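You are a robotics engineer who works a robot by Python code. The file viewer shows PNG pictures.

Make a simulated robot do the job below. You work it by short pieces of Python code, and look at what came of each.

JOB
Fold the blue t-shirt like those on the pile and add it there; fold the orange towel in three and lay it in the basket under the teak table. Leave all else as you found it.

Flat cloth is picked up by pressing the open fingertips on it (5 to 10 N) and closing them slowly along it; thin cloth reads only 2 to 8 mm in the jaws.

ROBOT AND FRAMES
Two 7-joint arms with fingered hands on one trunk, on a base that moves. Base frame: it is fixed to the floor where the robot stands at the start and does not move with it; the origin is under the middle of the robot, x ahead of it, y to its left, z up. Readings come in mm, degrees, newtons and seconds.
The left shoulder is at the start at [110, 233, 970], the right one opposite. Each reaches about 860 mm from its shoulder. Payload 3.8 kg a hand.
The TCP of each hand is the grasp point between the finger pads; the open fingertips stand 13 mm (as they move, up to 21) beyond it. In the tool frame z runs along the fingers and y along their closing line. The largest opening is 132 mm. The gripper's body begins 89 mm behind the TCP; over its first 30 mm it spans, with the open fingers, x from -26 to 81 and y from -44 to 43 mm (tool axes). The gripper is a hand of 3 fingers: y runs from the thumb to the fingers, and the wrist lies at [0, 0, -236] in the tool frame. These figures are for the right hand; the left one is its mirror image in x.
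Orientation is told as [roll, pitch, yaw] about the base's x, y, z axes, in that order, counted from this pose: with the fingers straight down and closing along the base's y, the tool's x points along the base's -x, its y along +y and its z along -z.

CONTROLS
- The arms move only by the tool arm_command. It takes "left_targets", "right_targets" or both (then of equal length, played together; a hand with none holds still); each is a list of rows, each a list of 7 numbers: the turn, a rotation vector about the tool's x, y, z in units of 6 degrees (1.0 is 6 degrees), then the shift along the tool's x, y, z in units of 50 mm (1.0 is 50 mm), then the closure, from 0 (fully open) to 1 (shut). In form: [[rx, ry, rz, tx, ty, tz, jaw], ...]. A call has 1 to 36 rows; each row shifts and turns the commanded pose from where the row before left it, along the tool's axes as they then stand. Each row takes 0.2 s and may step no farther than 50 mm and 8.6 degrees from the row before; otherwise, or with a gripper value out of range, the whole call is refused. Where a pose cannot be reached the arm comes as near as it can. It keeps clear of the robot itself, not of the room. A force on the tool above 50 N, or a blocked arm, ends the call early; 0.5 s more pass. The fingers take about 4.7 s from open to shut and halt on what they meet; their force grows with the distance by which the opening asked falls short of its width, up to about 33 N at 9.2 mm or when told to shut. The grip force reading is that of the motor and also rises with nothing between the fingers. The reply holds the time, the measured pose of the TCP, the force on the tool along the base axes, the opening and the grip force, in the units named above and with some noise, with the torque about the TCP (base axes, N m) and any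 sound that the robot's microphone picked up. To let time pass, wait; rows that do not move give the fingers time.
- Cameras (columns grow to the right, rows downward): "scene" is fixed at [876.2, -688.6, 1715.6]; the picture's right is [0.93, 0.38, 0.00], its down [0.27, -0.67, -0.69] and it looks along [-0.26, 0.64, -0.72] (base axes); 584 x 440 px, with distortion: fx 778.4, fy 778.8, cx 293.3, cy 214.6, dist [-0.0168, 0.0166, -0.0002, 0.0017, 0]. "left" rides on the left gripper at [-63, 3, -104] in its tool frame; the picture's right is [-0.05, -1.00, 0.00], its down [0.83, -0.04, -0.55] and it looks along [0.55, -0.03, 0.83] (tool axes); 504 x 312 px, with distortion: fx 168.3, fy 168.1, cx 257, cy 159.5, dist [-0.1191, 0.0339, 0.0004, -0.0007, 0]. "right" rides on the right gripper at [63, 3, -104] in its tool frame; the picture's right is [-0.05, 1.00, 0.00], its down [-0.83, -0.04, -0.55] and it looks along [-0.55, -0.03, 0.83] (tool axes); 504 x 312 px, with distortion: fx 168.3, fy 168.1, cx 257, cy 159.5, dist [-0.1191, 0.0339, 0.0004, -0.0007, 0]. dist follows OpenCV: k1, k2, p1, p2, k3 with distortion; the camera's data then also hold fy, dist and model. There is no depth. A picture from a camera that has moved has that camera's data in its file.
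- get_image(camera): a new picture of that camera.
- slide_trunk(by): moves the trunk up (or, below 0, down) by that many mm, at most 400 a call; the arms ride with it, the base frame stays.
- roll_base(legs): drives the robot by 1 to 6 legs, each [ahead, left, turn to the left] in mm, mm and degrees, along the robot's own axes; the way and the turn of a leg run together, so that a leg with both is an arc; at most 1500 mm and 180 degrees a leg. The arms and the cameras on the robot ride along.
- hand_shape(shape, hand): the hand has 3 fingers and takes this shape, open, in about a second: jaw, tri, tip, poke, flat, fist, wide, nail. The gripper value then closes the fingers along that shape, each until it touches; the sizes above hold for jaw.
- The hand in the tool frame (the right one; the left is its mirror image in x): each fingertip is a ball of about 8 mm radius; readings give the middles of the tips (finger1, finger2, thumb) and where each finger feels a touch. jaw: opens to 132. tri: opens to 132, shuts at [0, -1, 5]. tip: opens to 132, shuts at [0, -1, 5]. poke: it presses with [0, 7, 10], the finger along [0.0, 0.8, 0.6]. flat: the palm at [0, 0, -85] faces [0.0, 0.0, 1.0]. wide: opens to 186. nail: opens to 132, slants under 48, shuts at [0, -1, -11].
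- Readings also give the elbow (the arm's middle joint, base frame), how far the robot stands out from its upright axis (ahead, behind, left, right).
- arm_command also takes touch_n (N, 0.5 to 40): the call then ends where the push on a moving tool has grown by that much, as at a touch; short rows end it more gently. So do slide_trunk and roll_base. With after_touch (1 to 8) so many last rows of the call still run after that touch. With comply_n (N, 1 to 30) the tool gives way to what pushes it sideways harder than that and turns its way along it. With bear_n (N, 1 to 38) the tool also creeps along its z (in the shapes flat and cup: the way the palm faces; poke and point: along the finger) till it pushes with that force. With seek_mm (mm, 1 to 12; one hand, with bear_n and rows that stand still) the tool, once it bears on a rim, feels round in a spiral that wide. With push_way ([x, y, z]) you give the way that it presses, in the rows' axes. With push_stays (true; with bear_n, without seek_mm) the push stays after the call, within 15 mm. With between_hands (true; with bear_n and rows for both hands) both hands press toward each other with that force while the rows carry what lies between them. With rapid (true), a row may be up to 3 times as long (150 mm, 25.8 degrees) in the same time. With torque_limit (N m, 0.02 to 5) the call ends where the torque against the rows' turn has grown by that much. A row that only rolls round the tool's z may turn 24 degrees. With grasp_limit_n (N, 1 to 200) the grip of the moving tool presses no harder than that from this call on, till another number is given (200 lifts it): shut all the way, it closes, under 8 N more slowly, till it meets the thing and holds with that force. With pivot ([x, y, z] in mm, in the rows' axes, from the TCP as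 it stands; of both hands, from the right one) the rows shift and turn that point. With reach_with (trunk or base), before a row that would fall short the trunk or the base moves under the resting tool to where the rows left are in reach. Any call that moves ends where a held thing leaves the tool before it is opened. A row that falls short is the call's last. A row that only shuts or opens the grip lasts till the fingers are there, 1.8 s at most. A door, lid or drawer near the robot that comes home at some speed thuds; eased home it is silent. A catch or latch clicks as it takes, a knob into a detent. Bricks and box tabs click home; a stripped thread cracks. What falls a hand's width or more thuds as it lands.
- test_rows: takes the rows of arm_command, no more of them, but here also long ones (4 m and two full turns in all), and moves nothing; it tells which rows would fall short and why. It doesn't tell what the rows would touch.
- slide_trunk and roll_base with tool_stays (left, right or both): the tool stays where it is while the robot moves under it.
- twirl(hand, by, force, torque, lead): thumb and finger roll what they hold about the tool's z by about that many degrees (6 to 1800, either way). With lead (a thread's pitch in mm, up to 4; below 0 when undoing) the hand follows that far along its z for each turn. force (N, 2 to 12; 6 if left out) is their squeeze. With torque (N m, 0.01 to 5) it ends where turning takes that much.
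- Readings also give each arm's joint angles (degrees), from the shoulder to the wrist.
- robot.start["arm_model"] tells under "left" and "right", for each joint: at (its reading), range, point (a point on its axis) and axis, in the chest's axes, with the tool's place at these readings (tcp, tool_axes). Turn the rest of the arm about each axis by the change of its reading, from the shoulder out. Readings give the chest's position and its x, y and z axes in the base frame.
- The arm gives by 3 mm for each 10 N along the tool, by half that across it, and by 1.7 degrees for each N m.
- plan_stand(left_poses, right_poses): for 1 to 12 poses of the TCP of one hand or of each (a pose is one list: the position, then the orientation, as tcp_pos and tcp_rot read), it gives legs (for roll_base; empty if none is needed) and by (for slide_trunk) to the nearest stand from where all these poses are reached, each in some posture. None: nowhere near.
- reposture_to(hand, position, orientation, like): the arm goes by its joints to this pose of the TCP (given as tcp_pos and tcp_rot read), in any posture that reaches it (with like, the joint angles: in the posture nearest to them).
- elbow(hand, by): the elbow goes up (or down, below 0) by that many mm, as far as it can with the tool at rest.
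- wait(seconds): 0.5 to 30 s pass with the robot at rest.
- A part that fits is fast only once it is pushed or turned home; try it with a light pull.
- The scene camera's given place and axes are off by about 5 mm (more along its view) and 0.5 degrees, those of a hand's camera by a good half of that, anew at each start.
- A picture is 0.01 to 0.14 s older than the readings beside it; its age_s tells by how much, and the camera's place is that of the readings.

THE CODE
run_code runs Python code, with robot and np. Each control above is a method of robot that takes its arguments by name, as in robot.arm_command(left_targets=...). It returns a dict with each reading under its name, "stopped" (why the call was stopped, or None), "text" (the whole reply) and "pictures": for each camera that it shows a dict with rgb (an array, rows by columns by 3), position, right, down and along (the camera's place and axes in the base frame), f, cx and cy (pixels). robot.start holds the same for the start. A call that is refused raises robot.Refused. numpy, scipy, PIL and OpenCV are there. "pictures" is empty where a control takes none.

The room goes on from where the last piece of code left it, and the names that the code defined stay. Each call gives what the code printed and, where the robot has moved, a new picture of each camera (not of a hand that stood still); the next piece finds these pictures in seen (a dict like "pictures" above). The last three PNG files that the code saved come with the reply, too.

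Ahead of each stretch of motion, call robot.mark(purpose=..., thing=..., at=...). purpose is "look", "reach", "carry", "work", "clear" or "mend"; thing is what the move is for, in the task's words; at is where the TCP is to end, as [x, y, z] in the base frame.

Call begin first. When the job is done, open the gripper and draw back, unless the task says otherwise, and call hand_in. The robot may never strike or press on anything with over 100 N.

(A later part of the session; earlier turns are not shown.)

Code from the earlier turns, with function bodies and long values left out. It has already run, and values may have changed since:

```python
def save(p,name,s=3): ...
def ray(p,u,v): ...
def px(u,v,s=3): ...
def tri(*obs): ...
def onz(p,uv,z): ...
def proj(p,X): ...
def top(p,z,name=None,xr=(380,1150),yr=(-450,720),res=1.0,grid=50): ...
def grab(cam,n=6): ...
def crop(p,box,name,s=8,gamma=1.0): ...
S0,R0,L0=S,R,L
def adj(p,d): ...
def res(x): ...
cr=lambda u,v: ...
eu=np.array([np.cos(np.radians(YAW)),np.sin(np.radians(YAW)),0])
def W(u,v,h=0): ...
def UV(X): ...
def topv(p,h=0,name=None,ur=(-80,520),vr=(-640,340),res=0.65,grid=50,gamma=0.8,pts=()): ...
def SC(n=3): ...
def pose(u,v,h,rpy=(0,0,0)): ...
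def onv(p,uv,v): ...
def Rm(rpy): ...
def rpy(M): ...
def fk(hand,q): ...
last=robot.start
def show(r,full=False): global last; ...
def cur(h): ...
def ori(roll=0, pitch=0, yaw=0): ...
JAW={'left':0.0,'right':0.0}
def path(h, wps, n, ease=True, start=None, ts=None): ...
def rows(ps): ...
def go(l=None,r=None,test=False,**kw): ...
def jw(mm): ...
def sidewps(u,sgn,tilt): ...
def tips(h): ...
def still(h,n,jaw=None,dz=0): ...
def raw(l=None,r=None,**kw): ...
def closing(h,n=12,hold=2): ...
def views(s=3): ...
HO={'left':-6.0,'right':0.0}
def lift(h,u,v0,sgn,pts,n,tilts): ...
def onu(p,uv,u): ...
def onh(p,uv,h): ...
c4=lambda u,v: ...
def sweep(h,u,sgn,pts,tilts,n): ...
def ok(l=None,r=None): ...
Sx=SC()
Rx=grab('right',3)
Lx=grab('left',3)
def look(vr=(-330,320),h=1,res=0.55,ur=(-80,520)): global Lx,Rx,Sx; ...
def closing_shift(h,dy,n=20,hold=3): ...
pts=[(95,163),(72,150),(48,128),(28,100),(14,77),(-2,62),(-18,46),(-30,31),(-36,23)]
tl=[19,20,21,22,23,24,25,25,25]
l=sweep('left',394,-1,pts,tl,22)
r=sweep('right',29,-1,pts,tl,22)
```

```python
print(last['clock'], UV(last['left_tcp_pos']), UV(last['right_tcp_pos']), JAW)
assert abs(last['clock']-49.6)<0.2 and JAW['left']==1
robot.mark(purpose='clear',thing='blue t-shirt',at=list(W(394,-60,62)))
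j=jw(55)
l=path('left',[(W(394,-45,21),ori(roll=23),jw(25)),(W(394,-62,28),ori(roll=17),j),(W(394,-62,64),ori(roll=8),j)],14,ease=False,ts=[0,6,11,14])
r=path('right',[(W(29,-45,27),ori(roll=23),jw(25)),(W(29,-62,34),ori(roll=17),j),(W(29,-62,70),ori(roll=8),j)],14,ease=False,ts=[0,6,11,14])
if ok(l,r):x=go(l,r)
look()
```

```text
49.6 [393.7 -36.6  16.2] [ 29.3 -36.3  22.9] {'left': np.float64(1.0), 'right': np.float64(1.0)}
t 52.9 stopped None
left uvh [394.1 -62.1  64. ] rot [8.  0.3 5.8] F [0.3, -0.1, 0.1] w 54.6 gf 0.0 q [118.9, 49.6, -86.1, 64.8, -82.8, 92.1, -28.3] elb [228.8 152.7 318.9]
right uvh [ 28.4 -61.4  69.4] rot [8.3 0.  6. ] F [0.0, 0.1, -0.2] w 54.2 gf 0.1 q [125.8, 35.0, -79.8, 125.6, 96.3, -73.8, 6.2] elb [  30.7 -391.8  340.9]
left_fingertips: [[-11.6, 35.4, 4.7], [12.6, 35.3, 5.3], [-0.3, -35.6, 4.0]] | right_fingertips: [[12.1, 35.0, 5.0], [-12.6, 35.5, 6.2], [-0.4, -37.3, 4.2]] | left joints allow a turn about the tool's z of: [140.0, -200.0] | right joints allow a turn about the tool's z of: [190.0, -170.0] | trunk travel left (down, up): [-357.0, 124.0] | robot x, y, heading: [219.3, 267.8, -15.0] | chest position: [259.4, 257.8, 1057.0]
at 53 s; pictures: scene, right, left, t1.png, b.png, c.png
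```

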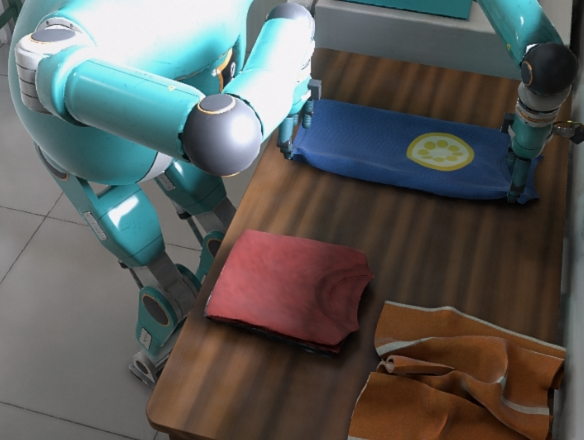

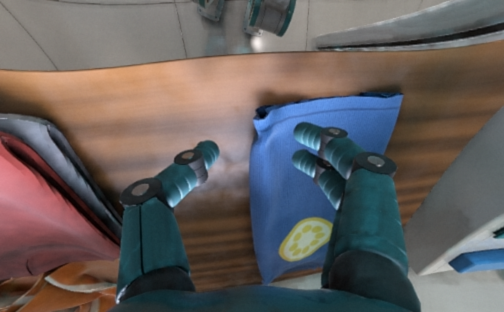

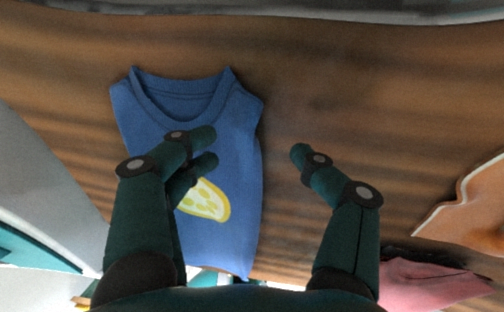

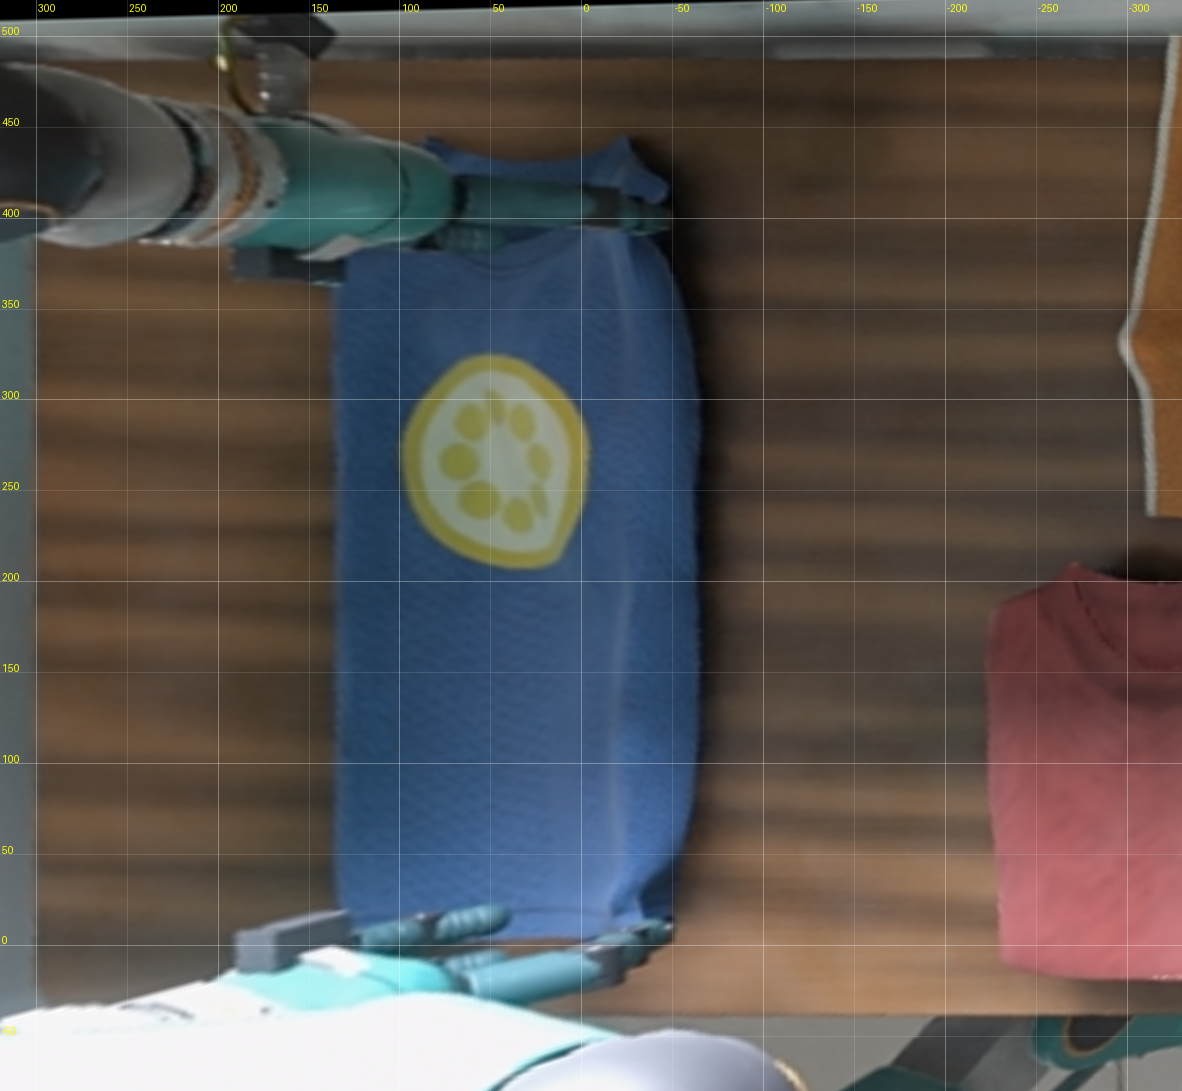

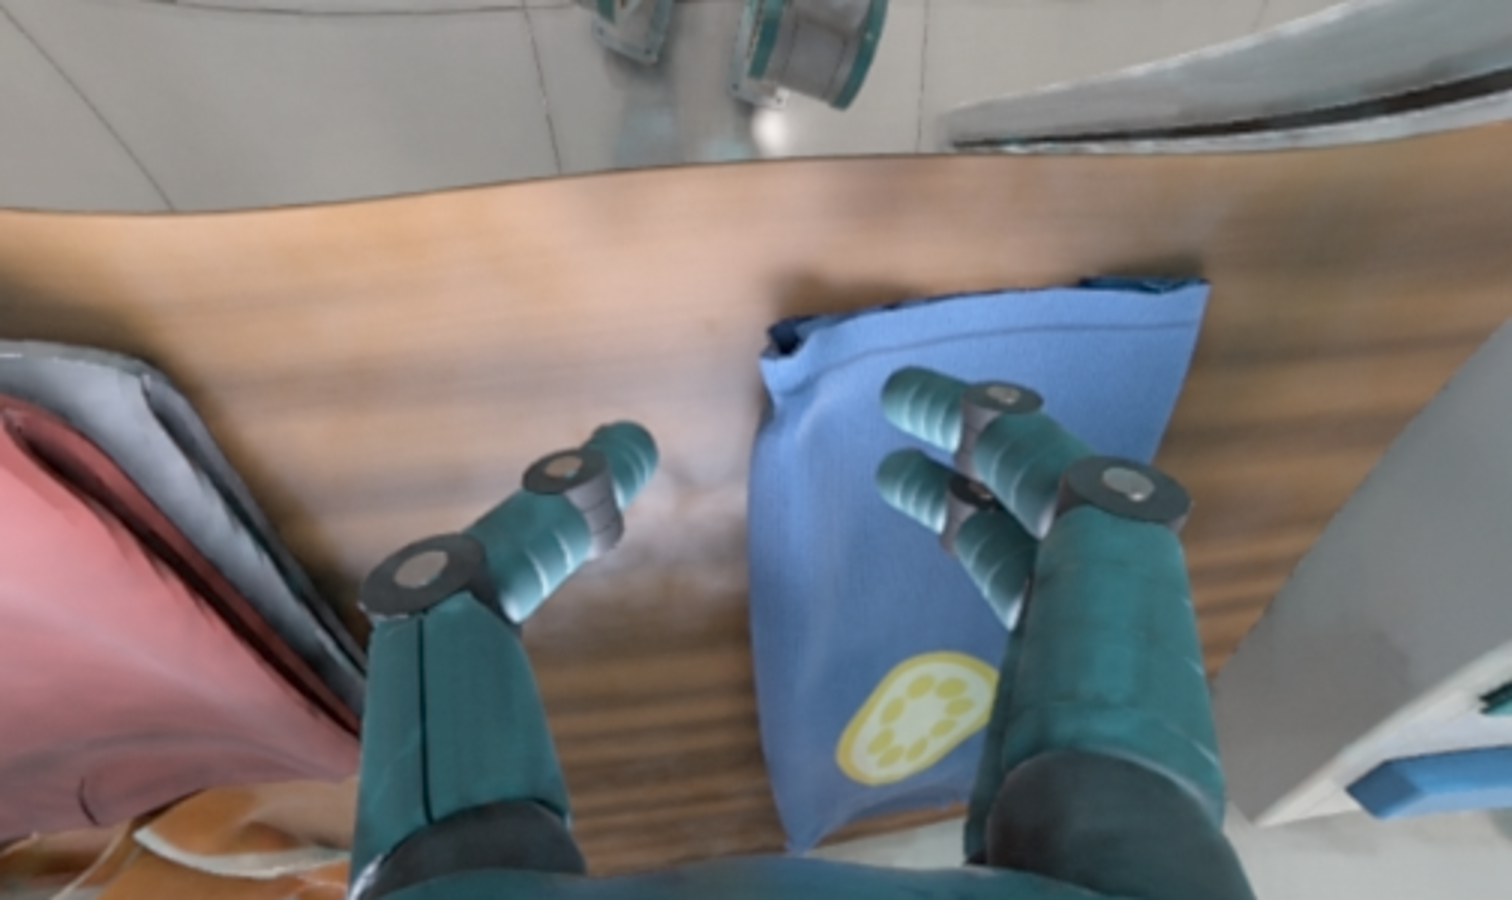

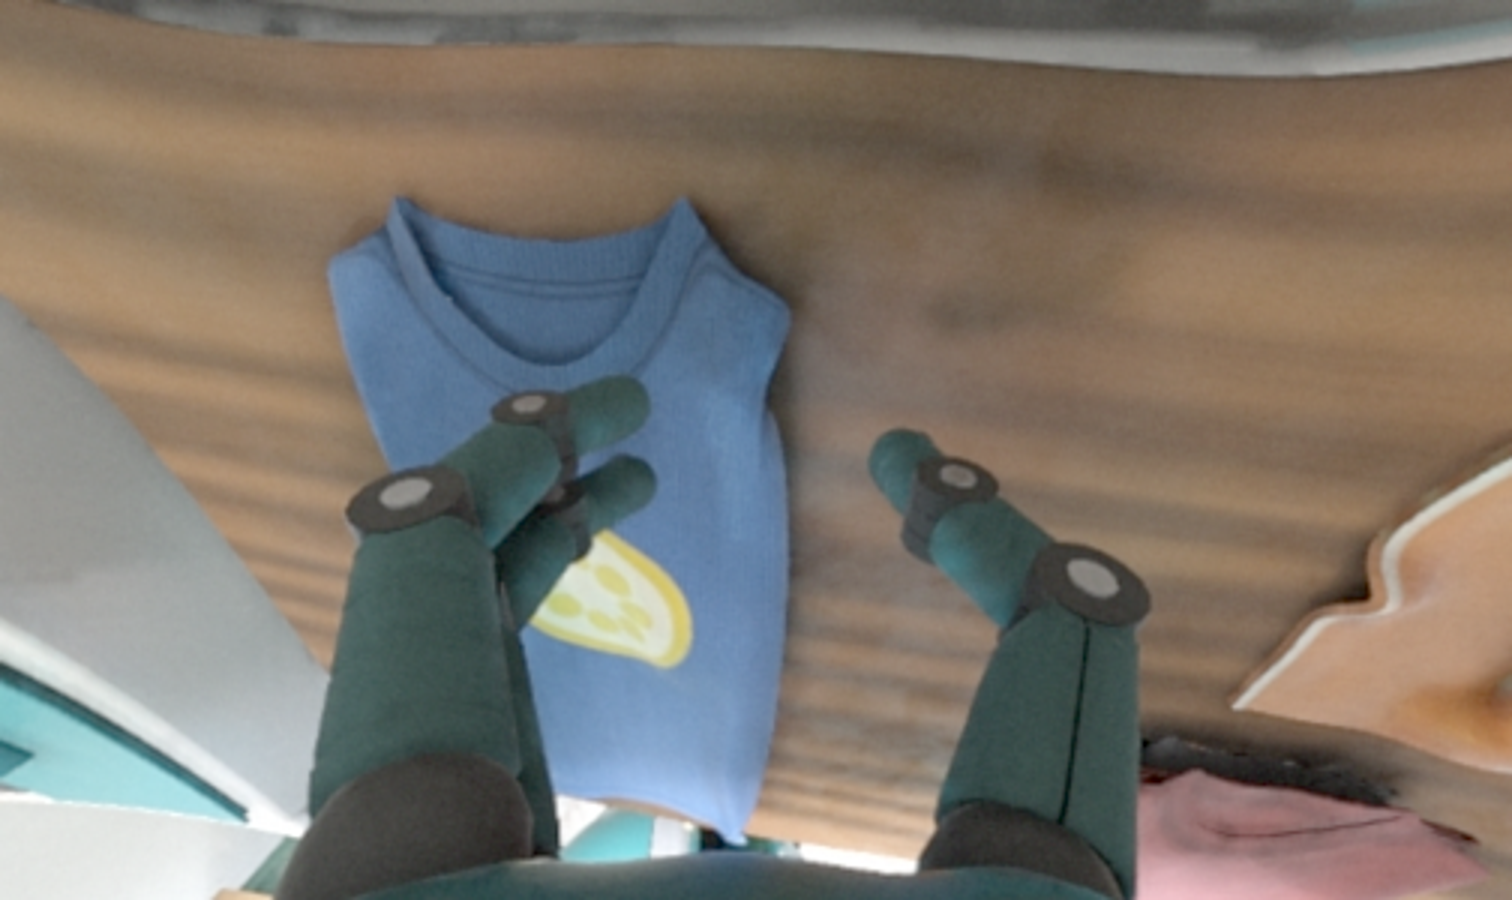

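```python
print('cabinet foot',[ (onz(R0,px(*q),0), UV(onz(R0,px(*q),0))) for q in [(190,10),(300,200),(440,440)]])
j=jw(66)
def mid(ts):
    l=path('left',[(W(290,50,85),ori(yaw=50),j),(W(219,100,34),ori(yaw=90,roll=-ts),j)],14)
    r=path('right',[(W(120,-62,90),ori(yaw=50),j),(W(219,-40,48),ori(yaw=90,roll=ts),j)],14)
    return l,r
for ts in(0,5,10):
    l,r=mid(ts);print(ts,ok(l,r))
    l2=path('left',[(W(219,100,15),ori(yaw=90,roll=-ts),1),(W(215,100,270),ori(yaw=90,roll=-ts),1),(W(18,100,60),ori(yaw=90,roll=-ts,pitch=-22),1)],20,start=l[-1])
    r2=path('right',[(W(219,-40,15),ori(yaw=90,roll=ts),1),(W(215,-40,270),ori(yaw=90,roll=ts),1),(W(18,-40,60),ori(yaw=90,roll=ts,pitch=-22),1)],20,start=r[-1])
    print(' then',ok(l+l2[1:],r+r2[1:]))
print(ori(pitch=-22)[:,2]@eu)
```

```text
cabinet foot [(array([    6.7, -1092.7,     0. ]), array([ -611.9, -1348.2,  -783. ])), (array([  274.8, -1093.2,     0. ]), array([ -345.2, -1376.4,  -783. ])), (array([  853.9, -1018.6,     0. ]), array([  238.5, -1362. ,  -783. ]))]
0 True
left hand would fall short: row 29, 30, 31, 32, 33, 34 (row 29: joint 4 at its end (1 is at the shoulder); short by 9.0 mm and 1.0 degrees; the last pose is in reach with the trunk moved by -300.0 mm; with reach_with the robot looks for a place from which the rows are in reach)
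left fingertips at the last pose, as now bent (base frame): [[451.0, 421.0, 825.0], [454.0, 397.0, 825.0], [518.0, 416.0, 853.0]]
right fingertips at the last pose, as now bent (base frame): [[469.0, 258.0, 825.0], [466.0, 282.0, 824.0], [534.0, 277.0, 853.0]]
 then False
5 True
left hand would fall short: row 29, 30, 31, 32, 33, 34 (row 29: joint 4 at its end (1 is at the shoulder); short by 19.0 mm and 1.0 degrees; the last pose is in reach with the trunk moved by -300.0 mm; with reach_with the robot looks for a place from which the rows are in reach)
left fingertips at the last pose, as now bent (base frame): [[452.0, 421.0, 824.0], [453.0, 397.0, 826.0], [518.0, 416.0, 853.0]]
right fingertips at the last pose, as now bent (base frame): [[469.0, 258.0, 824.0], [466.0, 282.0, 825.0], [534.0, 277.0, 853.0]]
 then False
10 True
left hand would fall short: row 29, 30, 31, 32, 33, 34 (row 29: joint 4 at its end (1 is at the shoulder); short by 22.0 mm and 2.0 degrees; the last pose is in reach with the trunk moved by -300.0 mm; with reach_with the robot looks for a place from which the rows are in reach)
left fingertips at the last pose, as now bent (base frame): [[452.0, 421.0, 823.0], [453.0, 397.0, 827.0], [518.0, 416.0, 852.0]]
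right fingertips at the last pose, as now bent (base frame): [[470.0, 259.0, 823.0], [465.0, 283.0, 826.0], [534.0, 278.0, 853.0]]
 then False
0.374606593415912
at 53 s; pictures: scene
```

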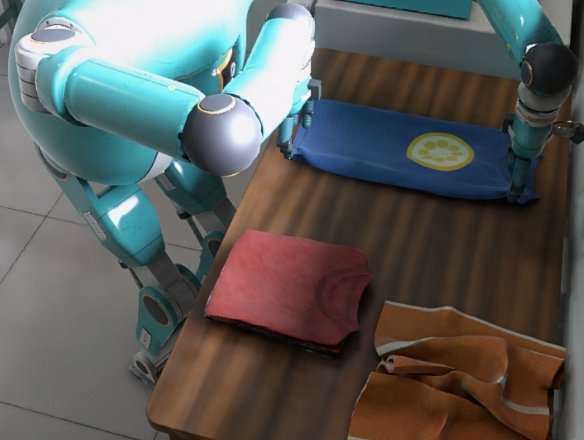

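```python
robot.mark(purpose='reach',thing='blue t-shirt',at=list(W(219,100,12)))
j=jw(66)
l=path('left',[(W(290,50,80),ori(yaw=50),j),(W(219,100,28),ori(yaw=90),j)],15)
r=path('right',[(W(130,-55,85),ori(yaw=50),j),(W(219,-38,38),ori(yaw=90),j)],15)
if ok(l,r):
    x=go(l,r)
    x=raw(still('left',3,dz=10)+still('left',5),still('right',3,dz=14)+still('right',5),bear_n=8)
look()
topv(Lx,0,'b.png',ur=(100,340),vr=(-120,200),res=0.35,pts=tips('left'));topv(Rx,5,'c.png',ur=(100,340),vr=(-120,200),res=0.35,pts=tips('right'))
```

```text
t 56.4 stopped None
left uvh [218.9 100.7  28.5] rot [-0.1  0.  95.9] F [0.1, 0.0, 0.4] w 65.3 gf 0.0 q [110.0, 93.6, -87.0, 129.5, -86.6, 74.6, 81.3] elb [146.2 380.5 342.1]
right uvh [218.8 -38.4  38.4] rot [ 0.1 -0.1 95.7] F [0.0, 0.2, 0.1] w 65.8 gf 0.1 q [123.6, 15.1, -80.9, 73.8, 95.0, -85.0, -116.2] elb [  61.3 -291.3  298. ]
left_fingertips: [[-12.3, 41.0, 5.3], [12.1, 41.0, 4.9], [0.1, -42.0, 4.1]] | right_fingertips: [[13.0, 41.8, 5.0], [-11.5, 40.3, 5.7], [0.1, -41.9, 4.5]] | left joints allow a turn about the tool's z of: [250.0, -90.0] | right joints allow a turn about the tool's z of: [290.0, -50.0] | trunk travel left (down, up): [-357.0, 124.0] | robot x, y, heading: [219.3, 267.7, -15.0] | chest position: [259.4, 257.7, 1056.2]
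t 58.5 stopped None
left uvh [218.6 100.1  11.8] rot [ 0.2  0.  95.7] F [0.5, 1.8, 8.5] w 65.1 gf 0.3 q [107.8, 92.4, -87.6, 128.9, -88.6, 72.9, 81.6] elb [150.7 376.9 334.9]
right uvh [219.1 -38.3  16. ] rot [ 0.2 -0.2 96.2] F [0.8, 0.1, 6.7] w 64.6 gf 0.0 q [121.4, 14.2, -81.8, 73.1, 93.2, -83.6, -116.9] elb [  61.2 -290.5  283. ]
left_mean force: [0.35, 1.62, 8.65] | left_fingertips: [[-12.3, 41.0, 5.3], [12.1, 40.5, 4.7], [0.1, -42.0, 4.1]] | right_mean force: [0.58, -0.13, 7.96] | right_fingertips: [[13.0, 41.8, 5.0], [-12.2, 39.6, 5.0], [0.7, -42.4, 3.5]] | left joints allow a turn about the tool's z of: [250.0, -90.0] | right joints allow a turn about the tool's z of: [290.0, -50.0] | trunk travel left (down, up): [-357.0, 124.0] | robot x, y, heading: [219.3, 267.8, -15.0] | chest position: [258.9, 257.9, 1056.1]
at 58 s; pictures: scene, right, left, t1.png, b.png, c.png
```

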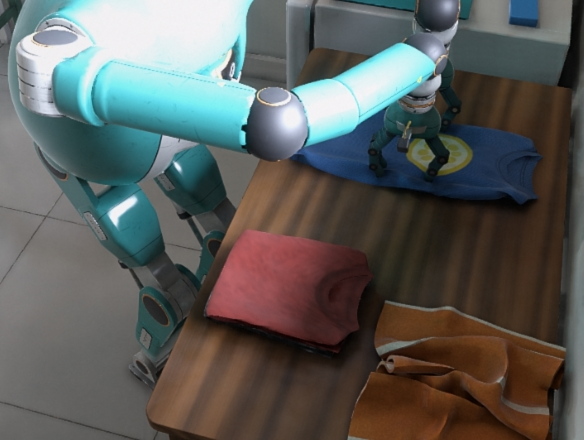

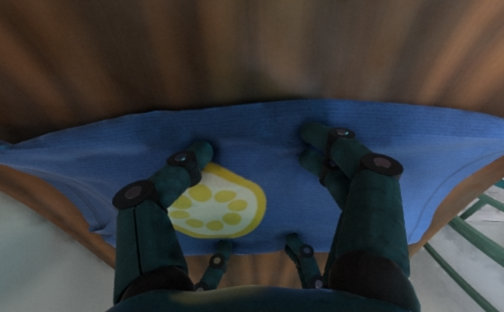

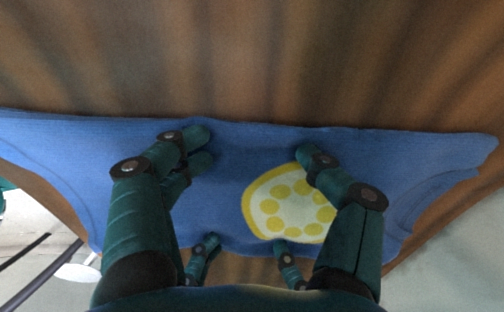

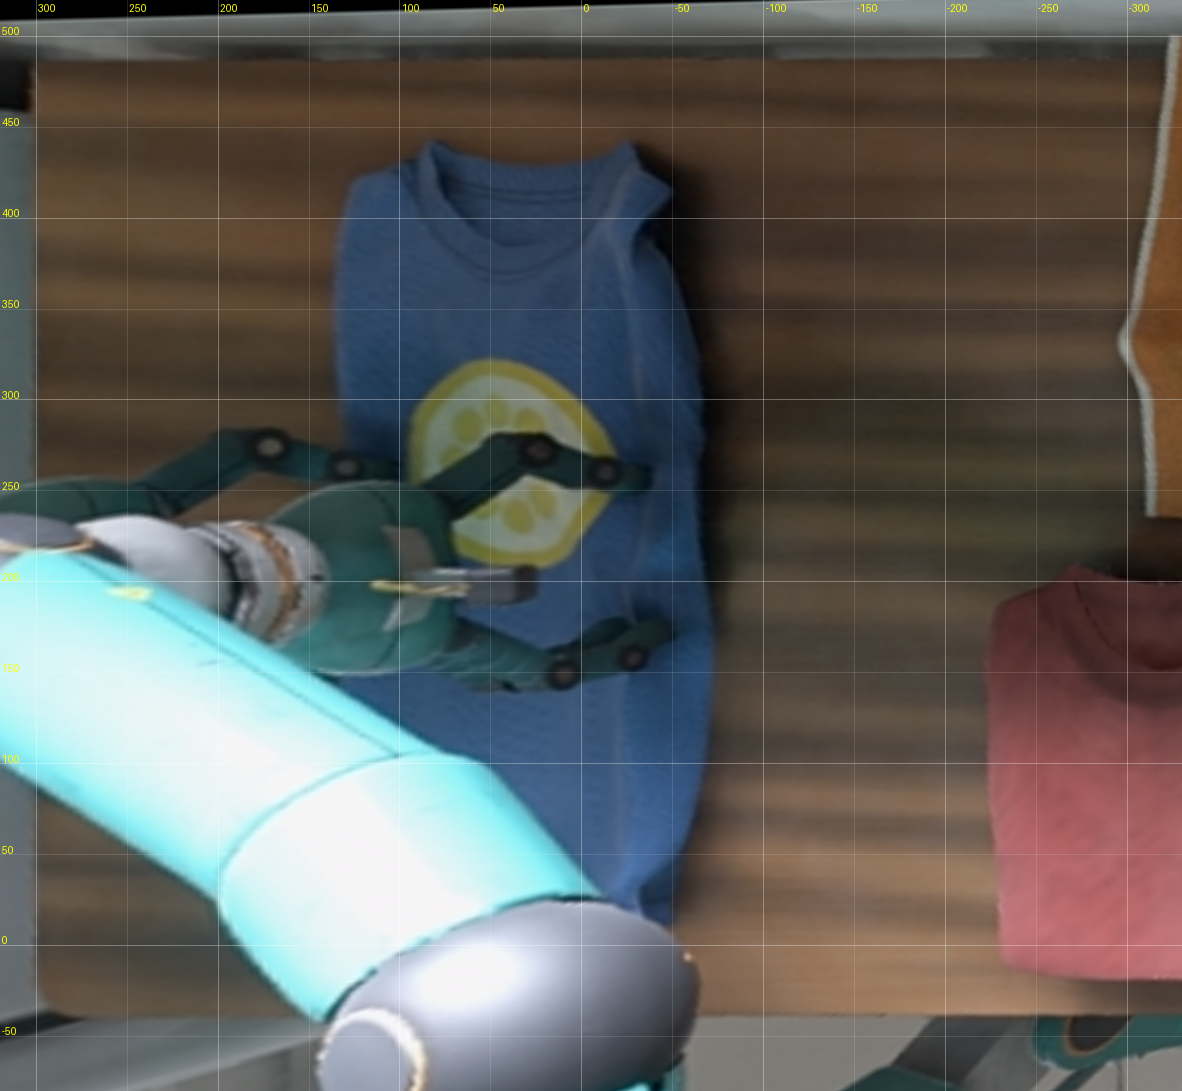

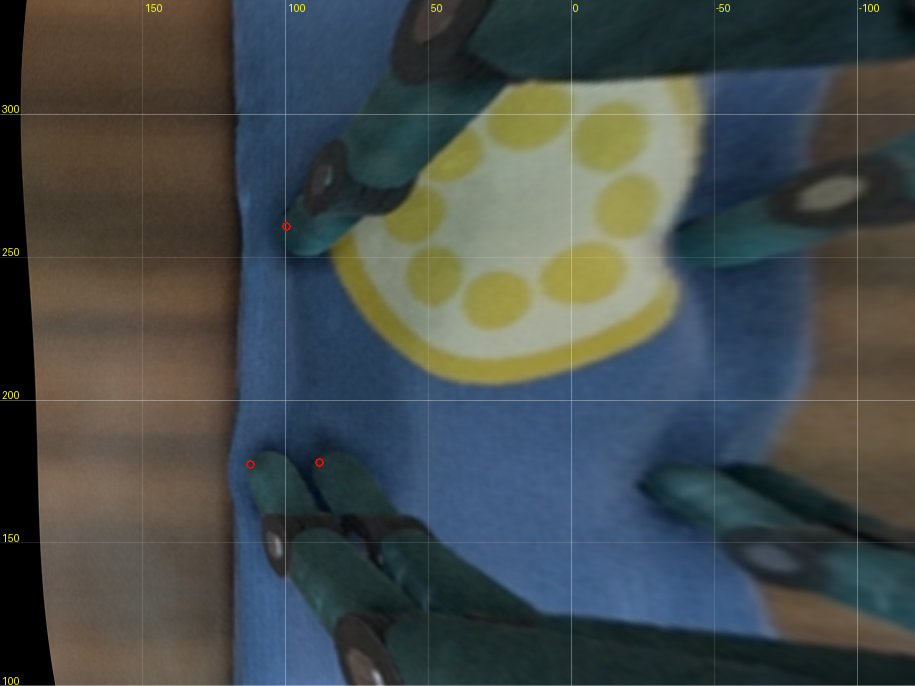

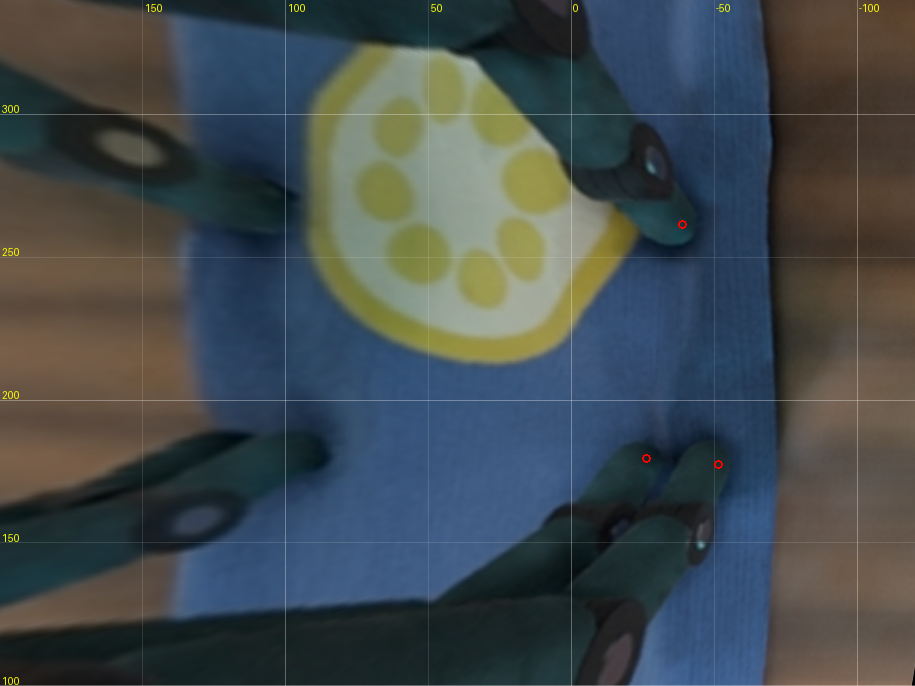

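```python
x=raw(closing('left',10,2),closing('right',10,2),bear_n=8)
look()
```

```text
t 64.0 stopped None
left uvh [218.  100.    9.5] rot [-0.1  0.  95.7] F [-1.4, 0.3, 8.3] w 15.4 gf 32.7 q [107.2, 92.3, -87.5, 129.2, -89.3, 72.6, 82.0] elb [150.6 377.9 334. ]
right uvh [218.3 -38.1  13.9] rot [-0.1 -0.2 96.2] F [-0.3, 1.0, 7.7] w 13.6 gf 32.7 q [121.1, 14.2, -81.8, 73.4, 92.7, -83.4, -116.7] elb [  61.5 -290.5  282. ]
left_mean force: [-0.36, 0.44, 7.47] | left_fingertips: [[-12.4, 9.9, 2.8], [11.9, 10.9, 2.3], [-0.6, -10.9, 1.5]] | right_mean force: [-0.34, 0.11, 7.7] | right_fingertips: [[11.5, 11.0, 2.9], [-12.5, 10.7, 3.0], [0.7, -9.9, 1.5]] | left joints allow a turn about the tool's z of: [250.0, -90.0] | right joints allow a turn about the tool's z of: [290.0, -50.0] | trunk travel left (down, up): [-357.0, 124.0] | robot x, y, heading: [219.3, 267.7, -15.0] | chest position: [258.5, 257.8, 1056.1]
at 64 s; pictures: scene, right, left, t1.png, b.png, c.png
```

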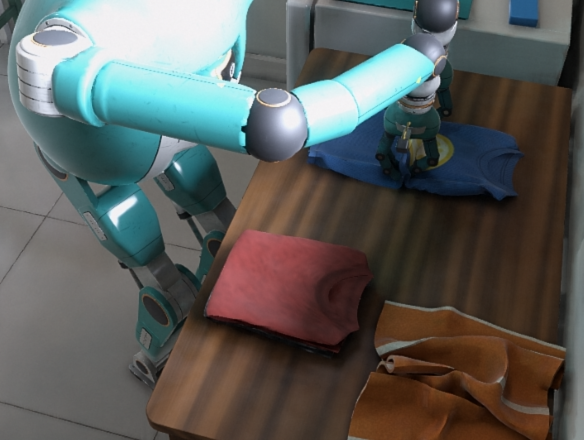

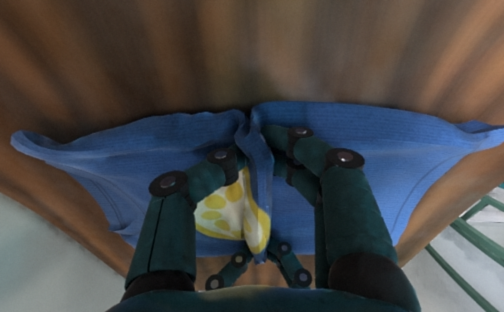

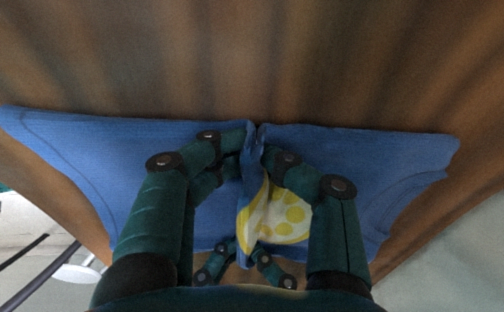

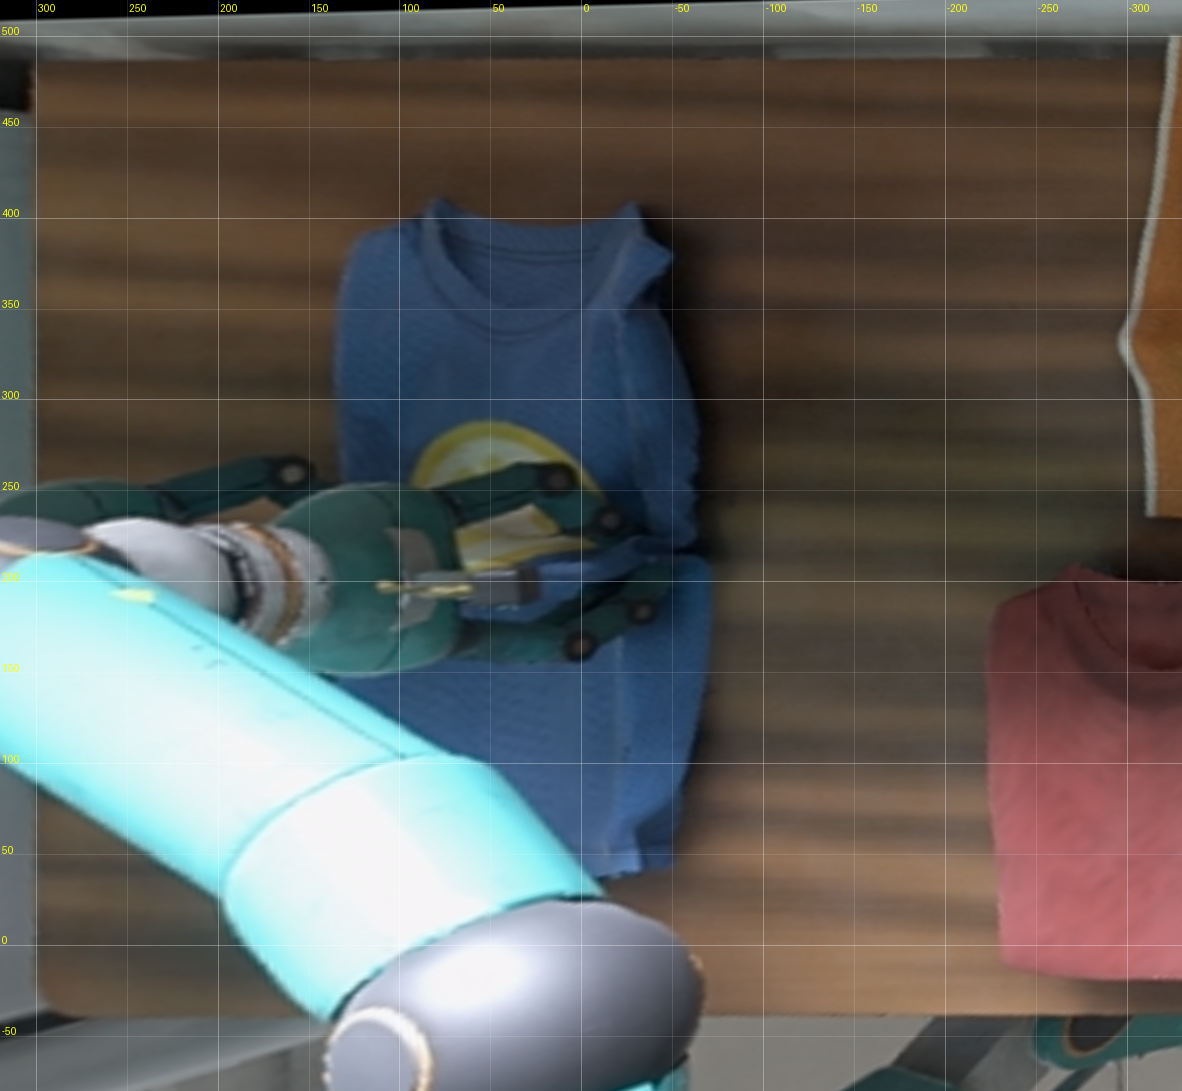

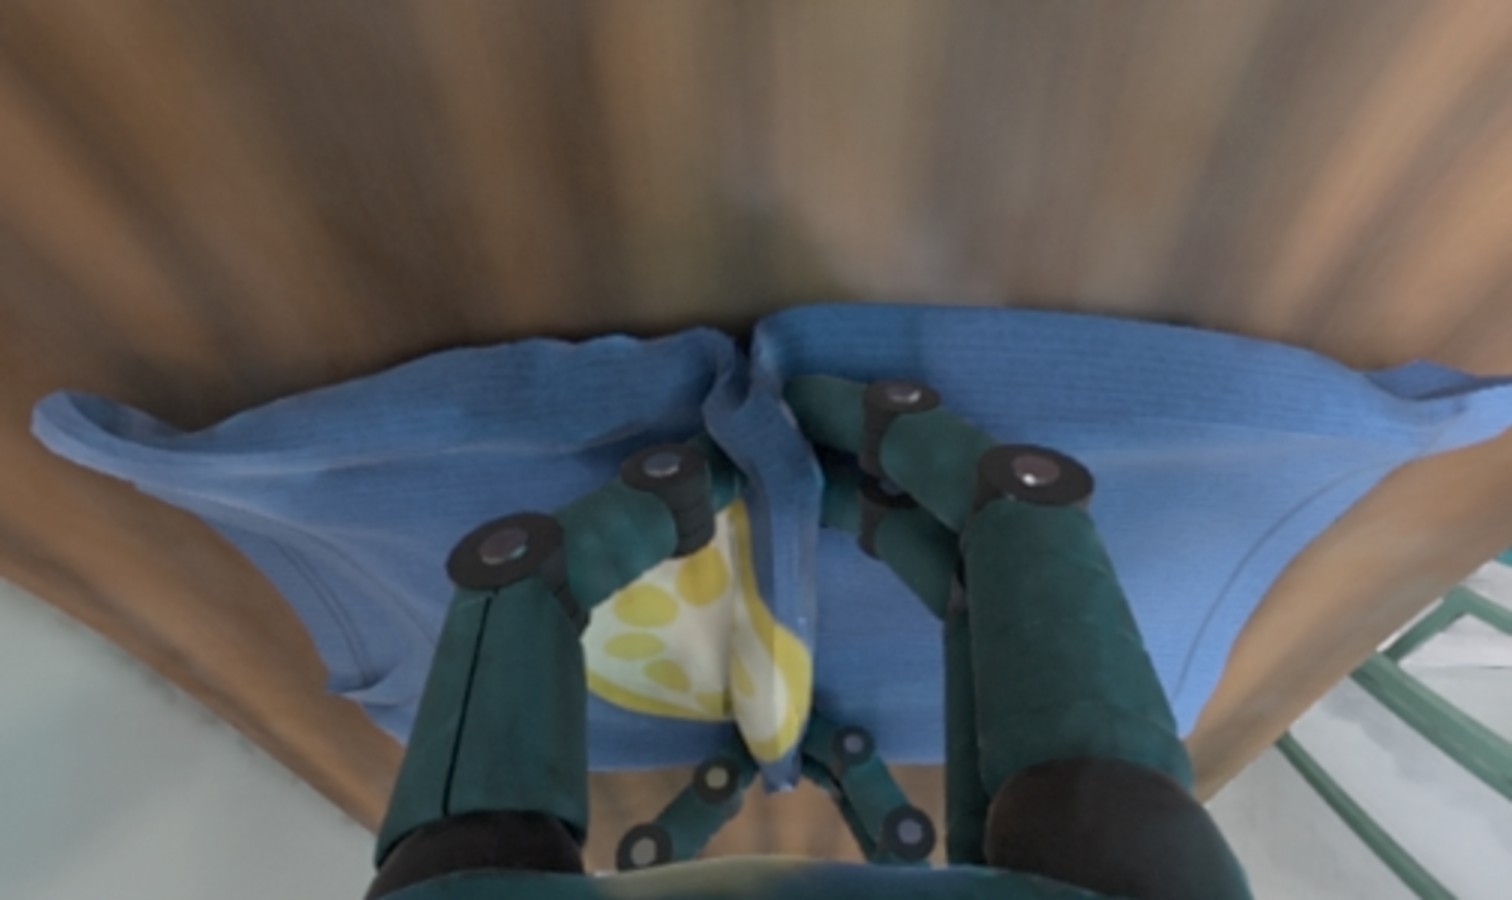

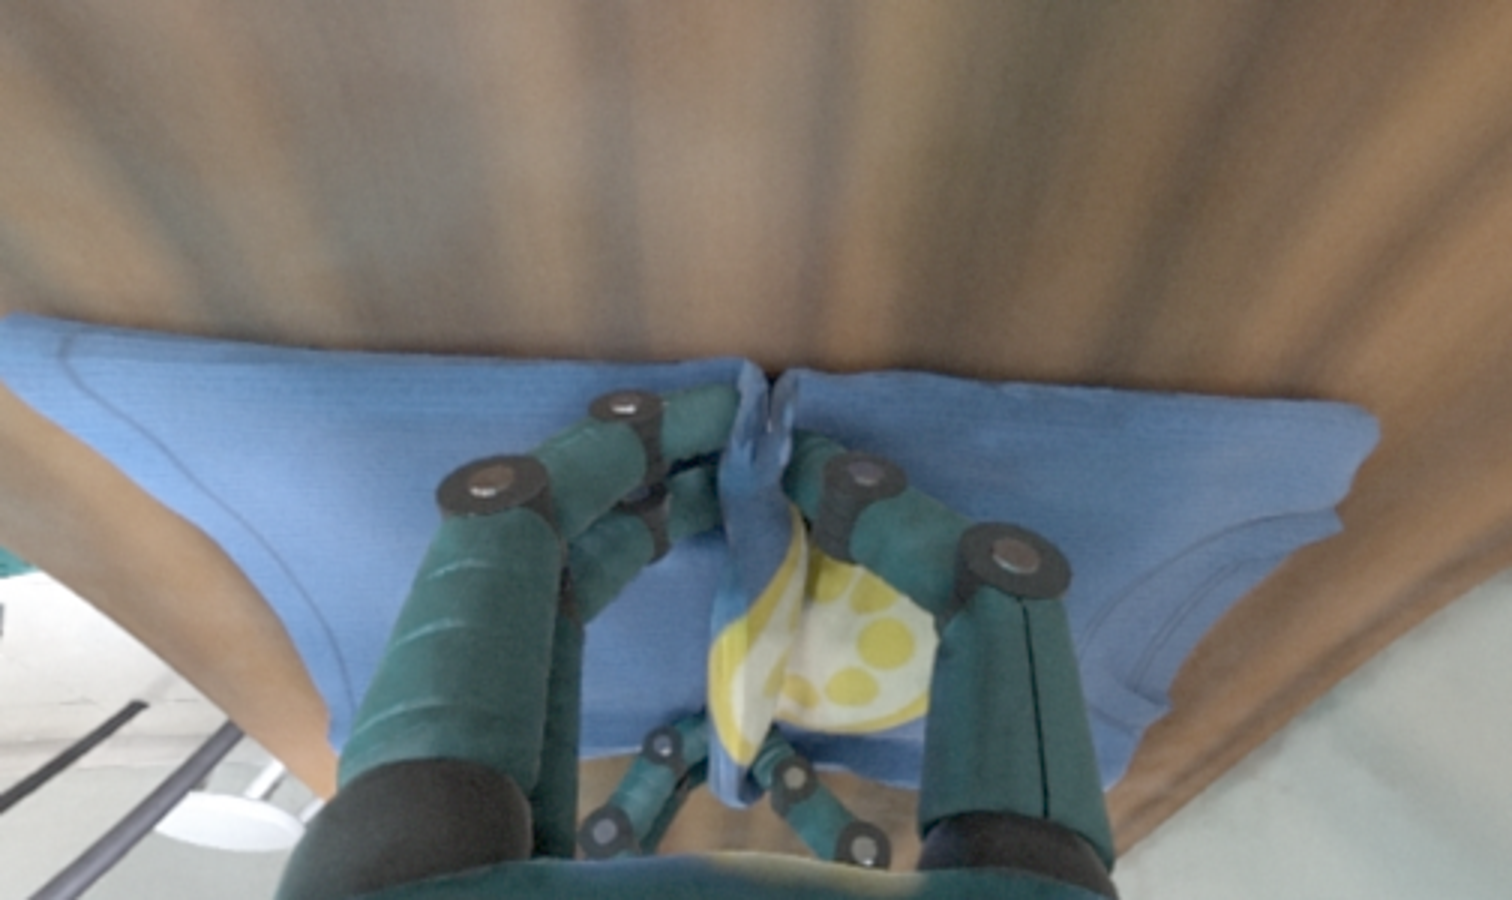

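```python
robot.mark(purpose='carry',thing='blue t-shirt',at=list(W(215,102,270)))
l=path('left',[(W(218,102,60),ori(yaw=90),1),(W(215,102,275+HO['left']),ori(yaw=90),1)],17)
r=path('right',[(W(218,-41,65),ori(yaw=90),1),(W(215,-41,275),ori(yaw=90),1)],17)
if ok(l,r):x=go(l,r)
look()
crop(Sx,(280,0,540,200),'t1.png',5,0.6)
```

```text
t 67.8 stopped None
left uvh [215.9 102.1 266.1] rot [ 0.   0.  96.3] F [0.5, -0.8, -0.4] w 14.2 gf 32.8 q [133.9, 93.5, -70.3, 115.0, -59.8, 107.4, 78.5] elb [133.  370.6 399. ]
right uvh [215.5 -40.4 270.9] rot [ 0.2  0.1 95.8] F [0.0, 1.0, -0.8] w 13.1 gf 32.4 q [143.5, 15.9, -67.5, 57.6, 106.9, -106.5, -123.7] elb [  35.4 -259.6  414.9]
left_fingertips: [[-11.5, 10.1, 3.4], [11.9, 10.9, 2.3], [-0.6, -10.9, 1.5]] | right_fingertips: [[12.4, 10.0, 3.8], [-12.5, 10.7, 3.0], [0.7, -9.9, 1.5]] | left joints allow a turn about the tool's z of: [250.0, -90.0] | right joints allow a turn about the tool's z of: [310.0, -50.0] | trunk travel left (down, up): [-357.0, 124.0] | robot x, y, heading: [219.3, 267.8, -15.0] | chest position: [259.7, 257.8, 1055.9]
at 69 s; pictures: scene, right, left, b.png, c.png, t1.png
```

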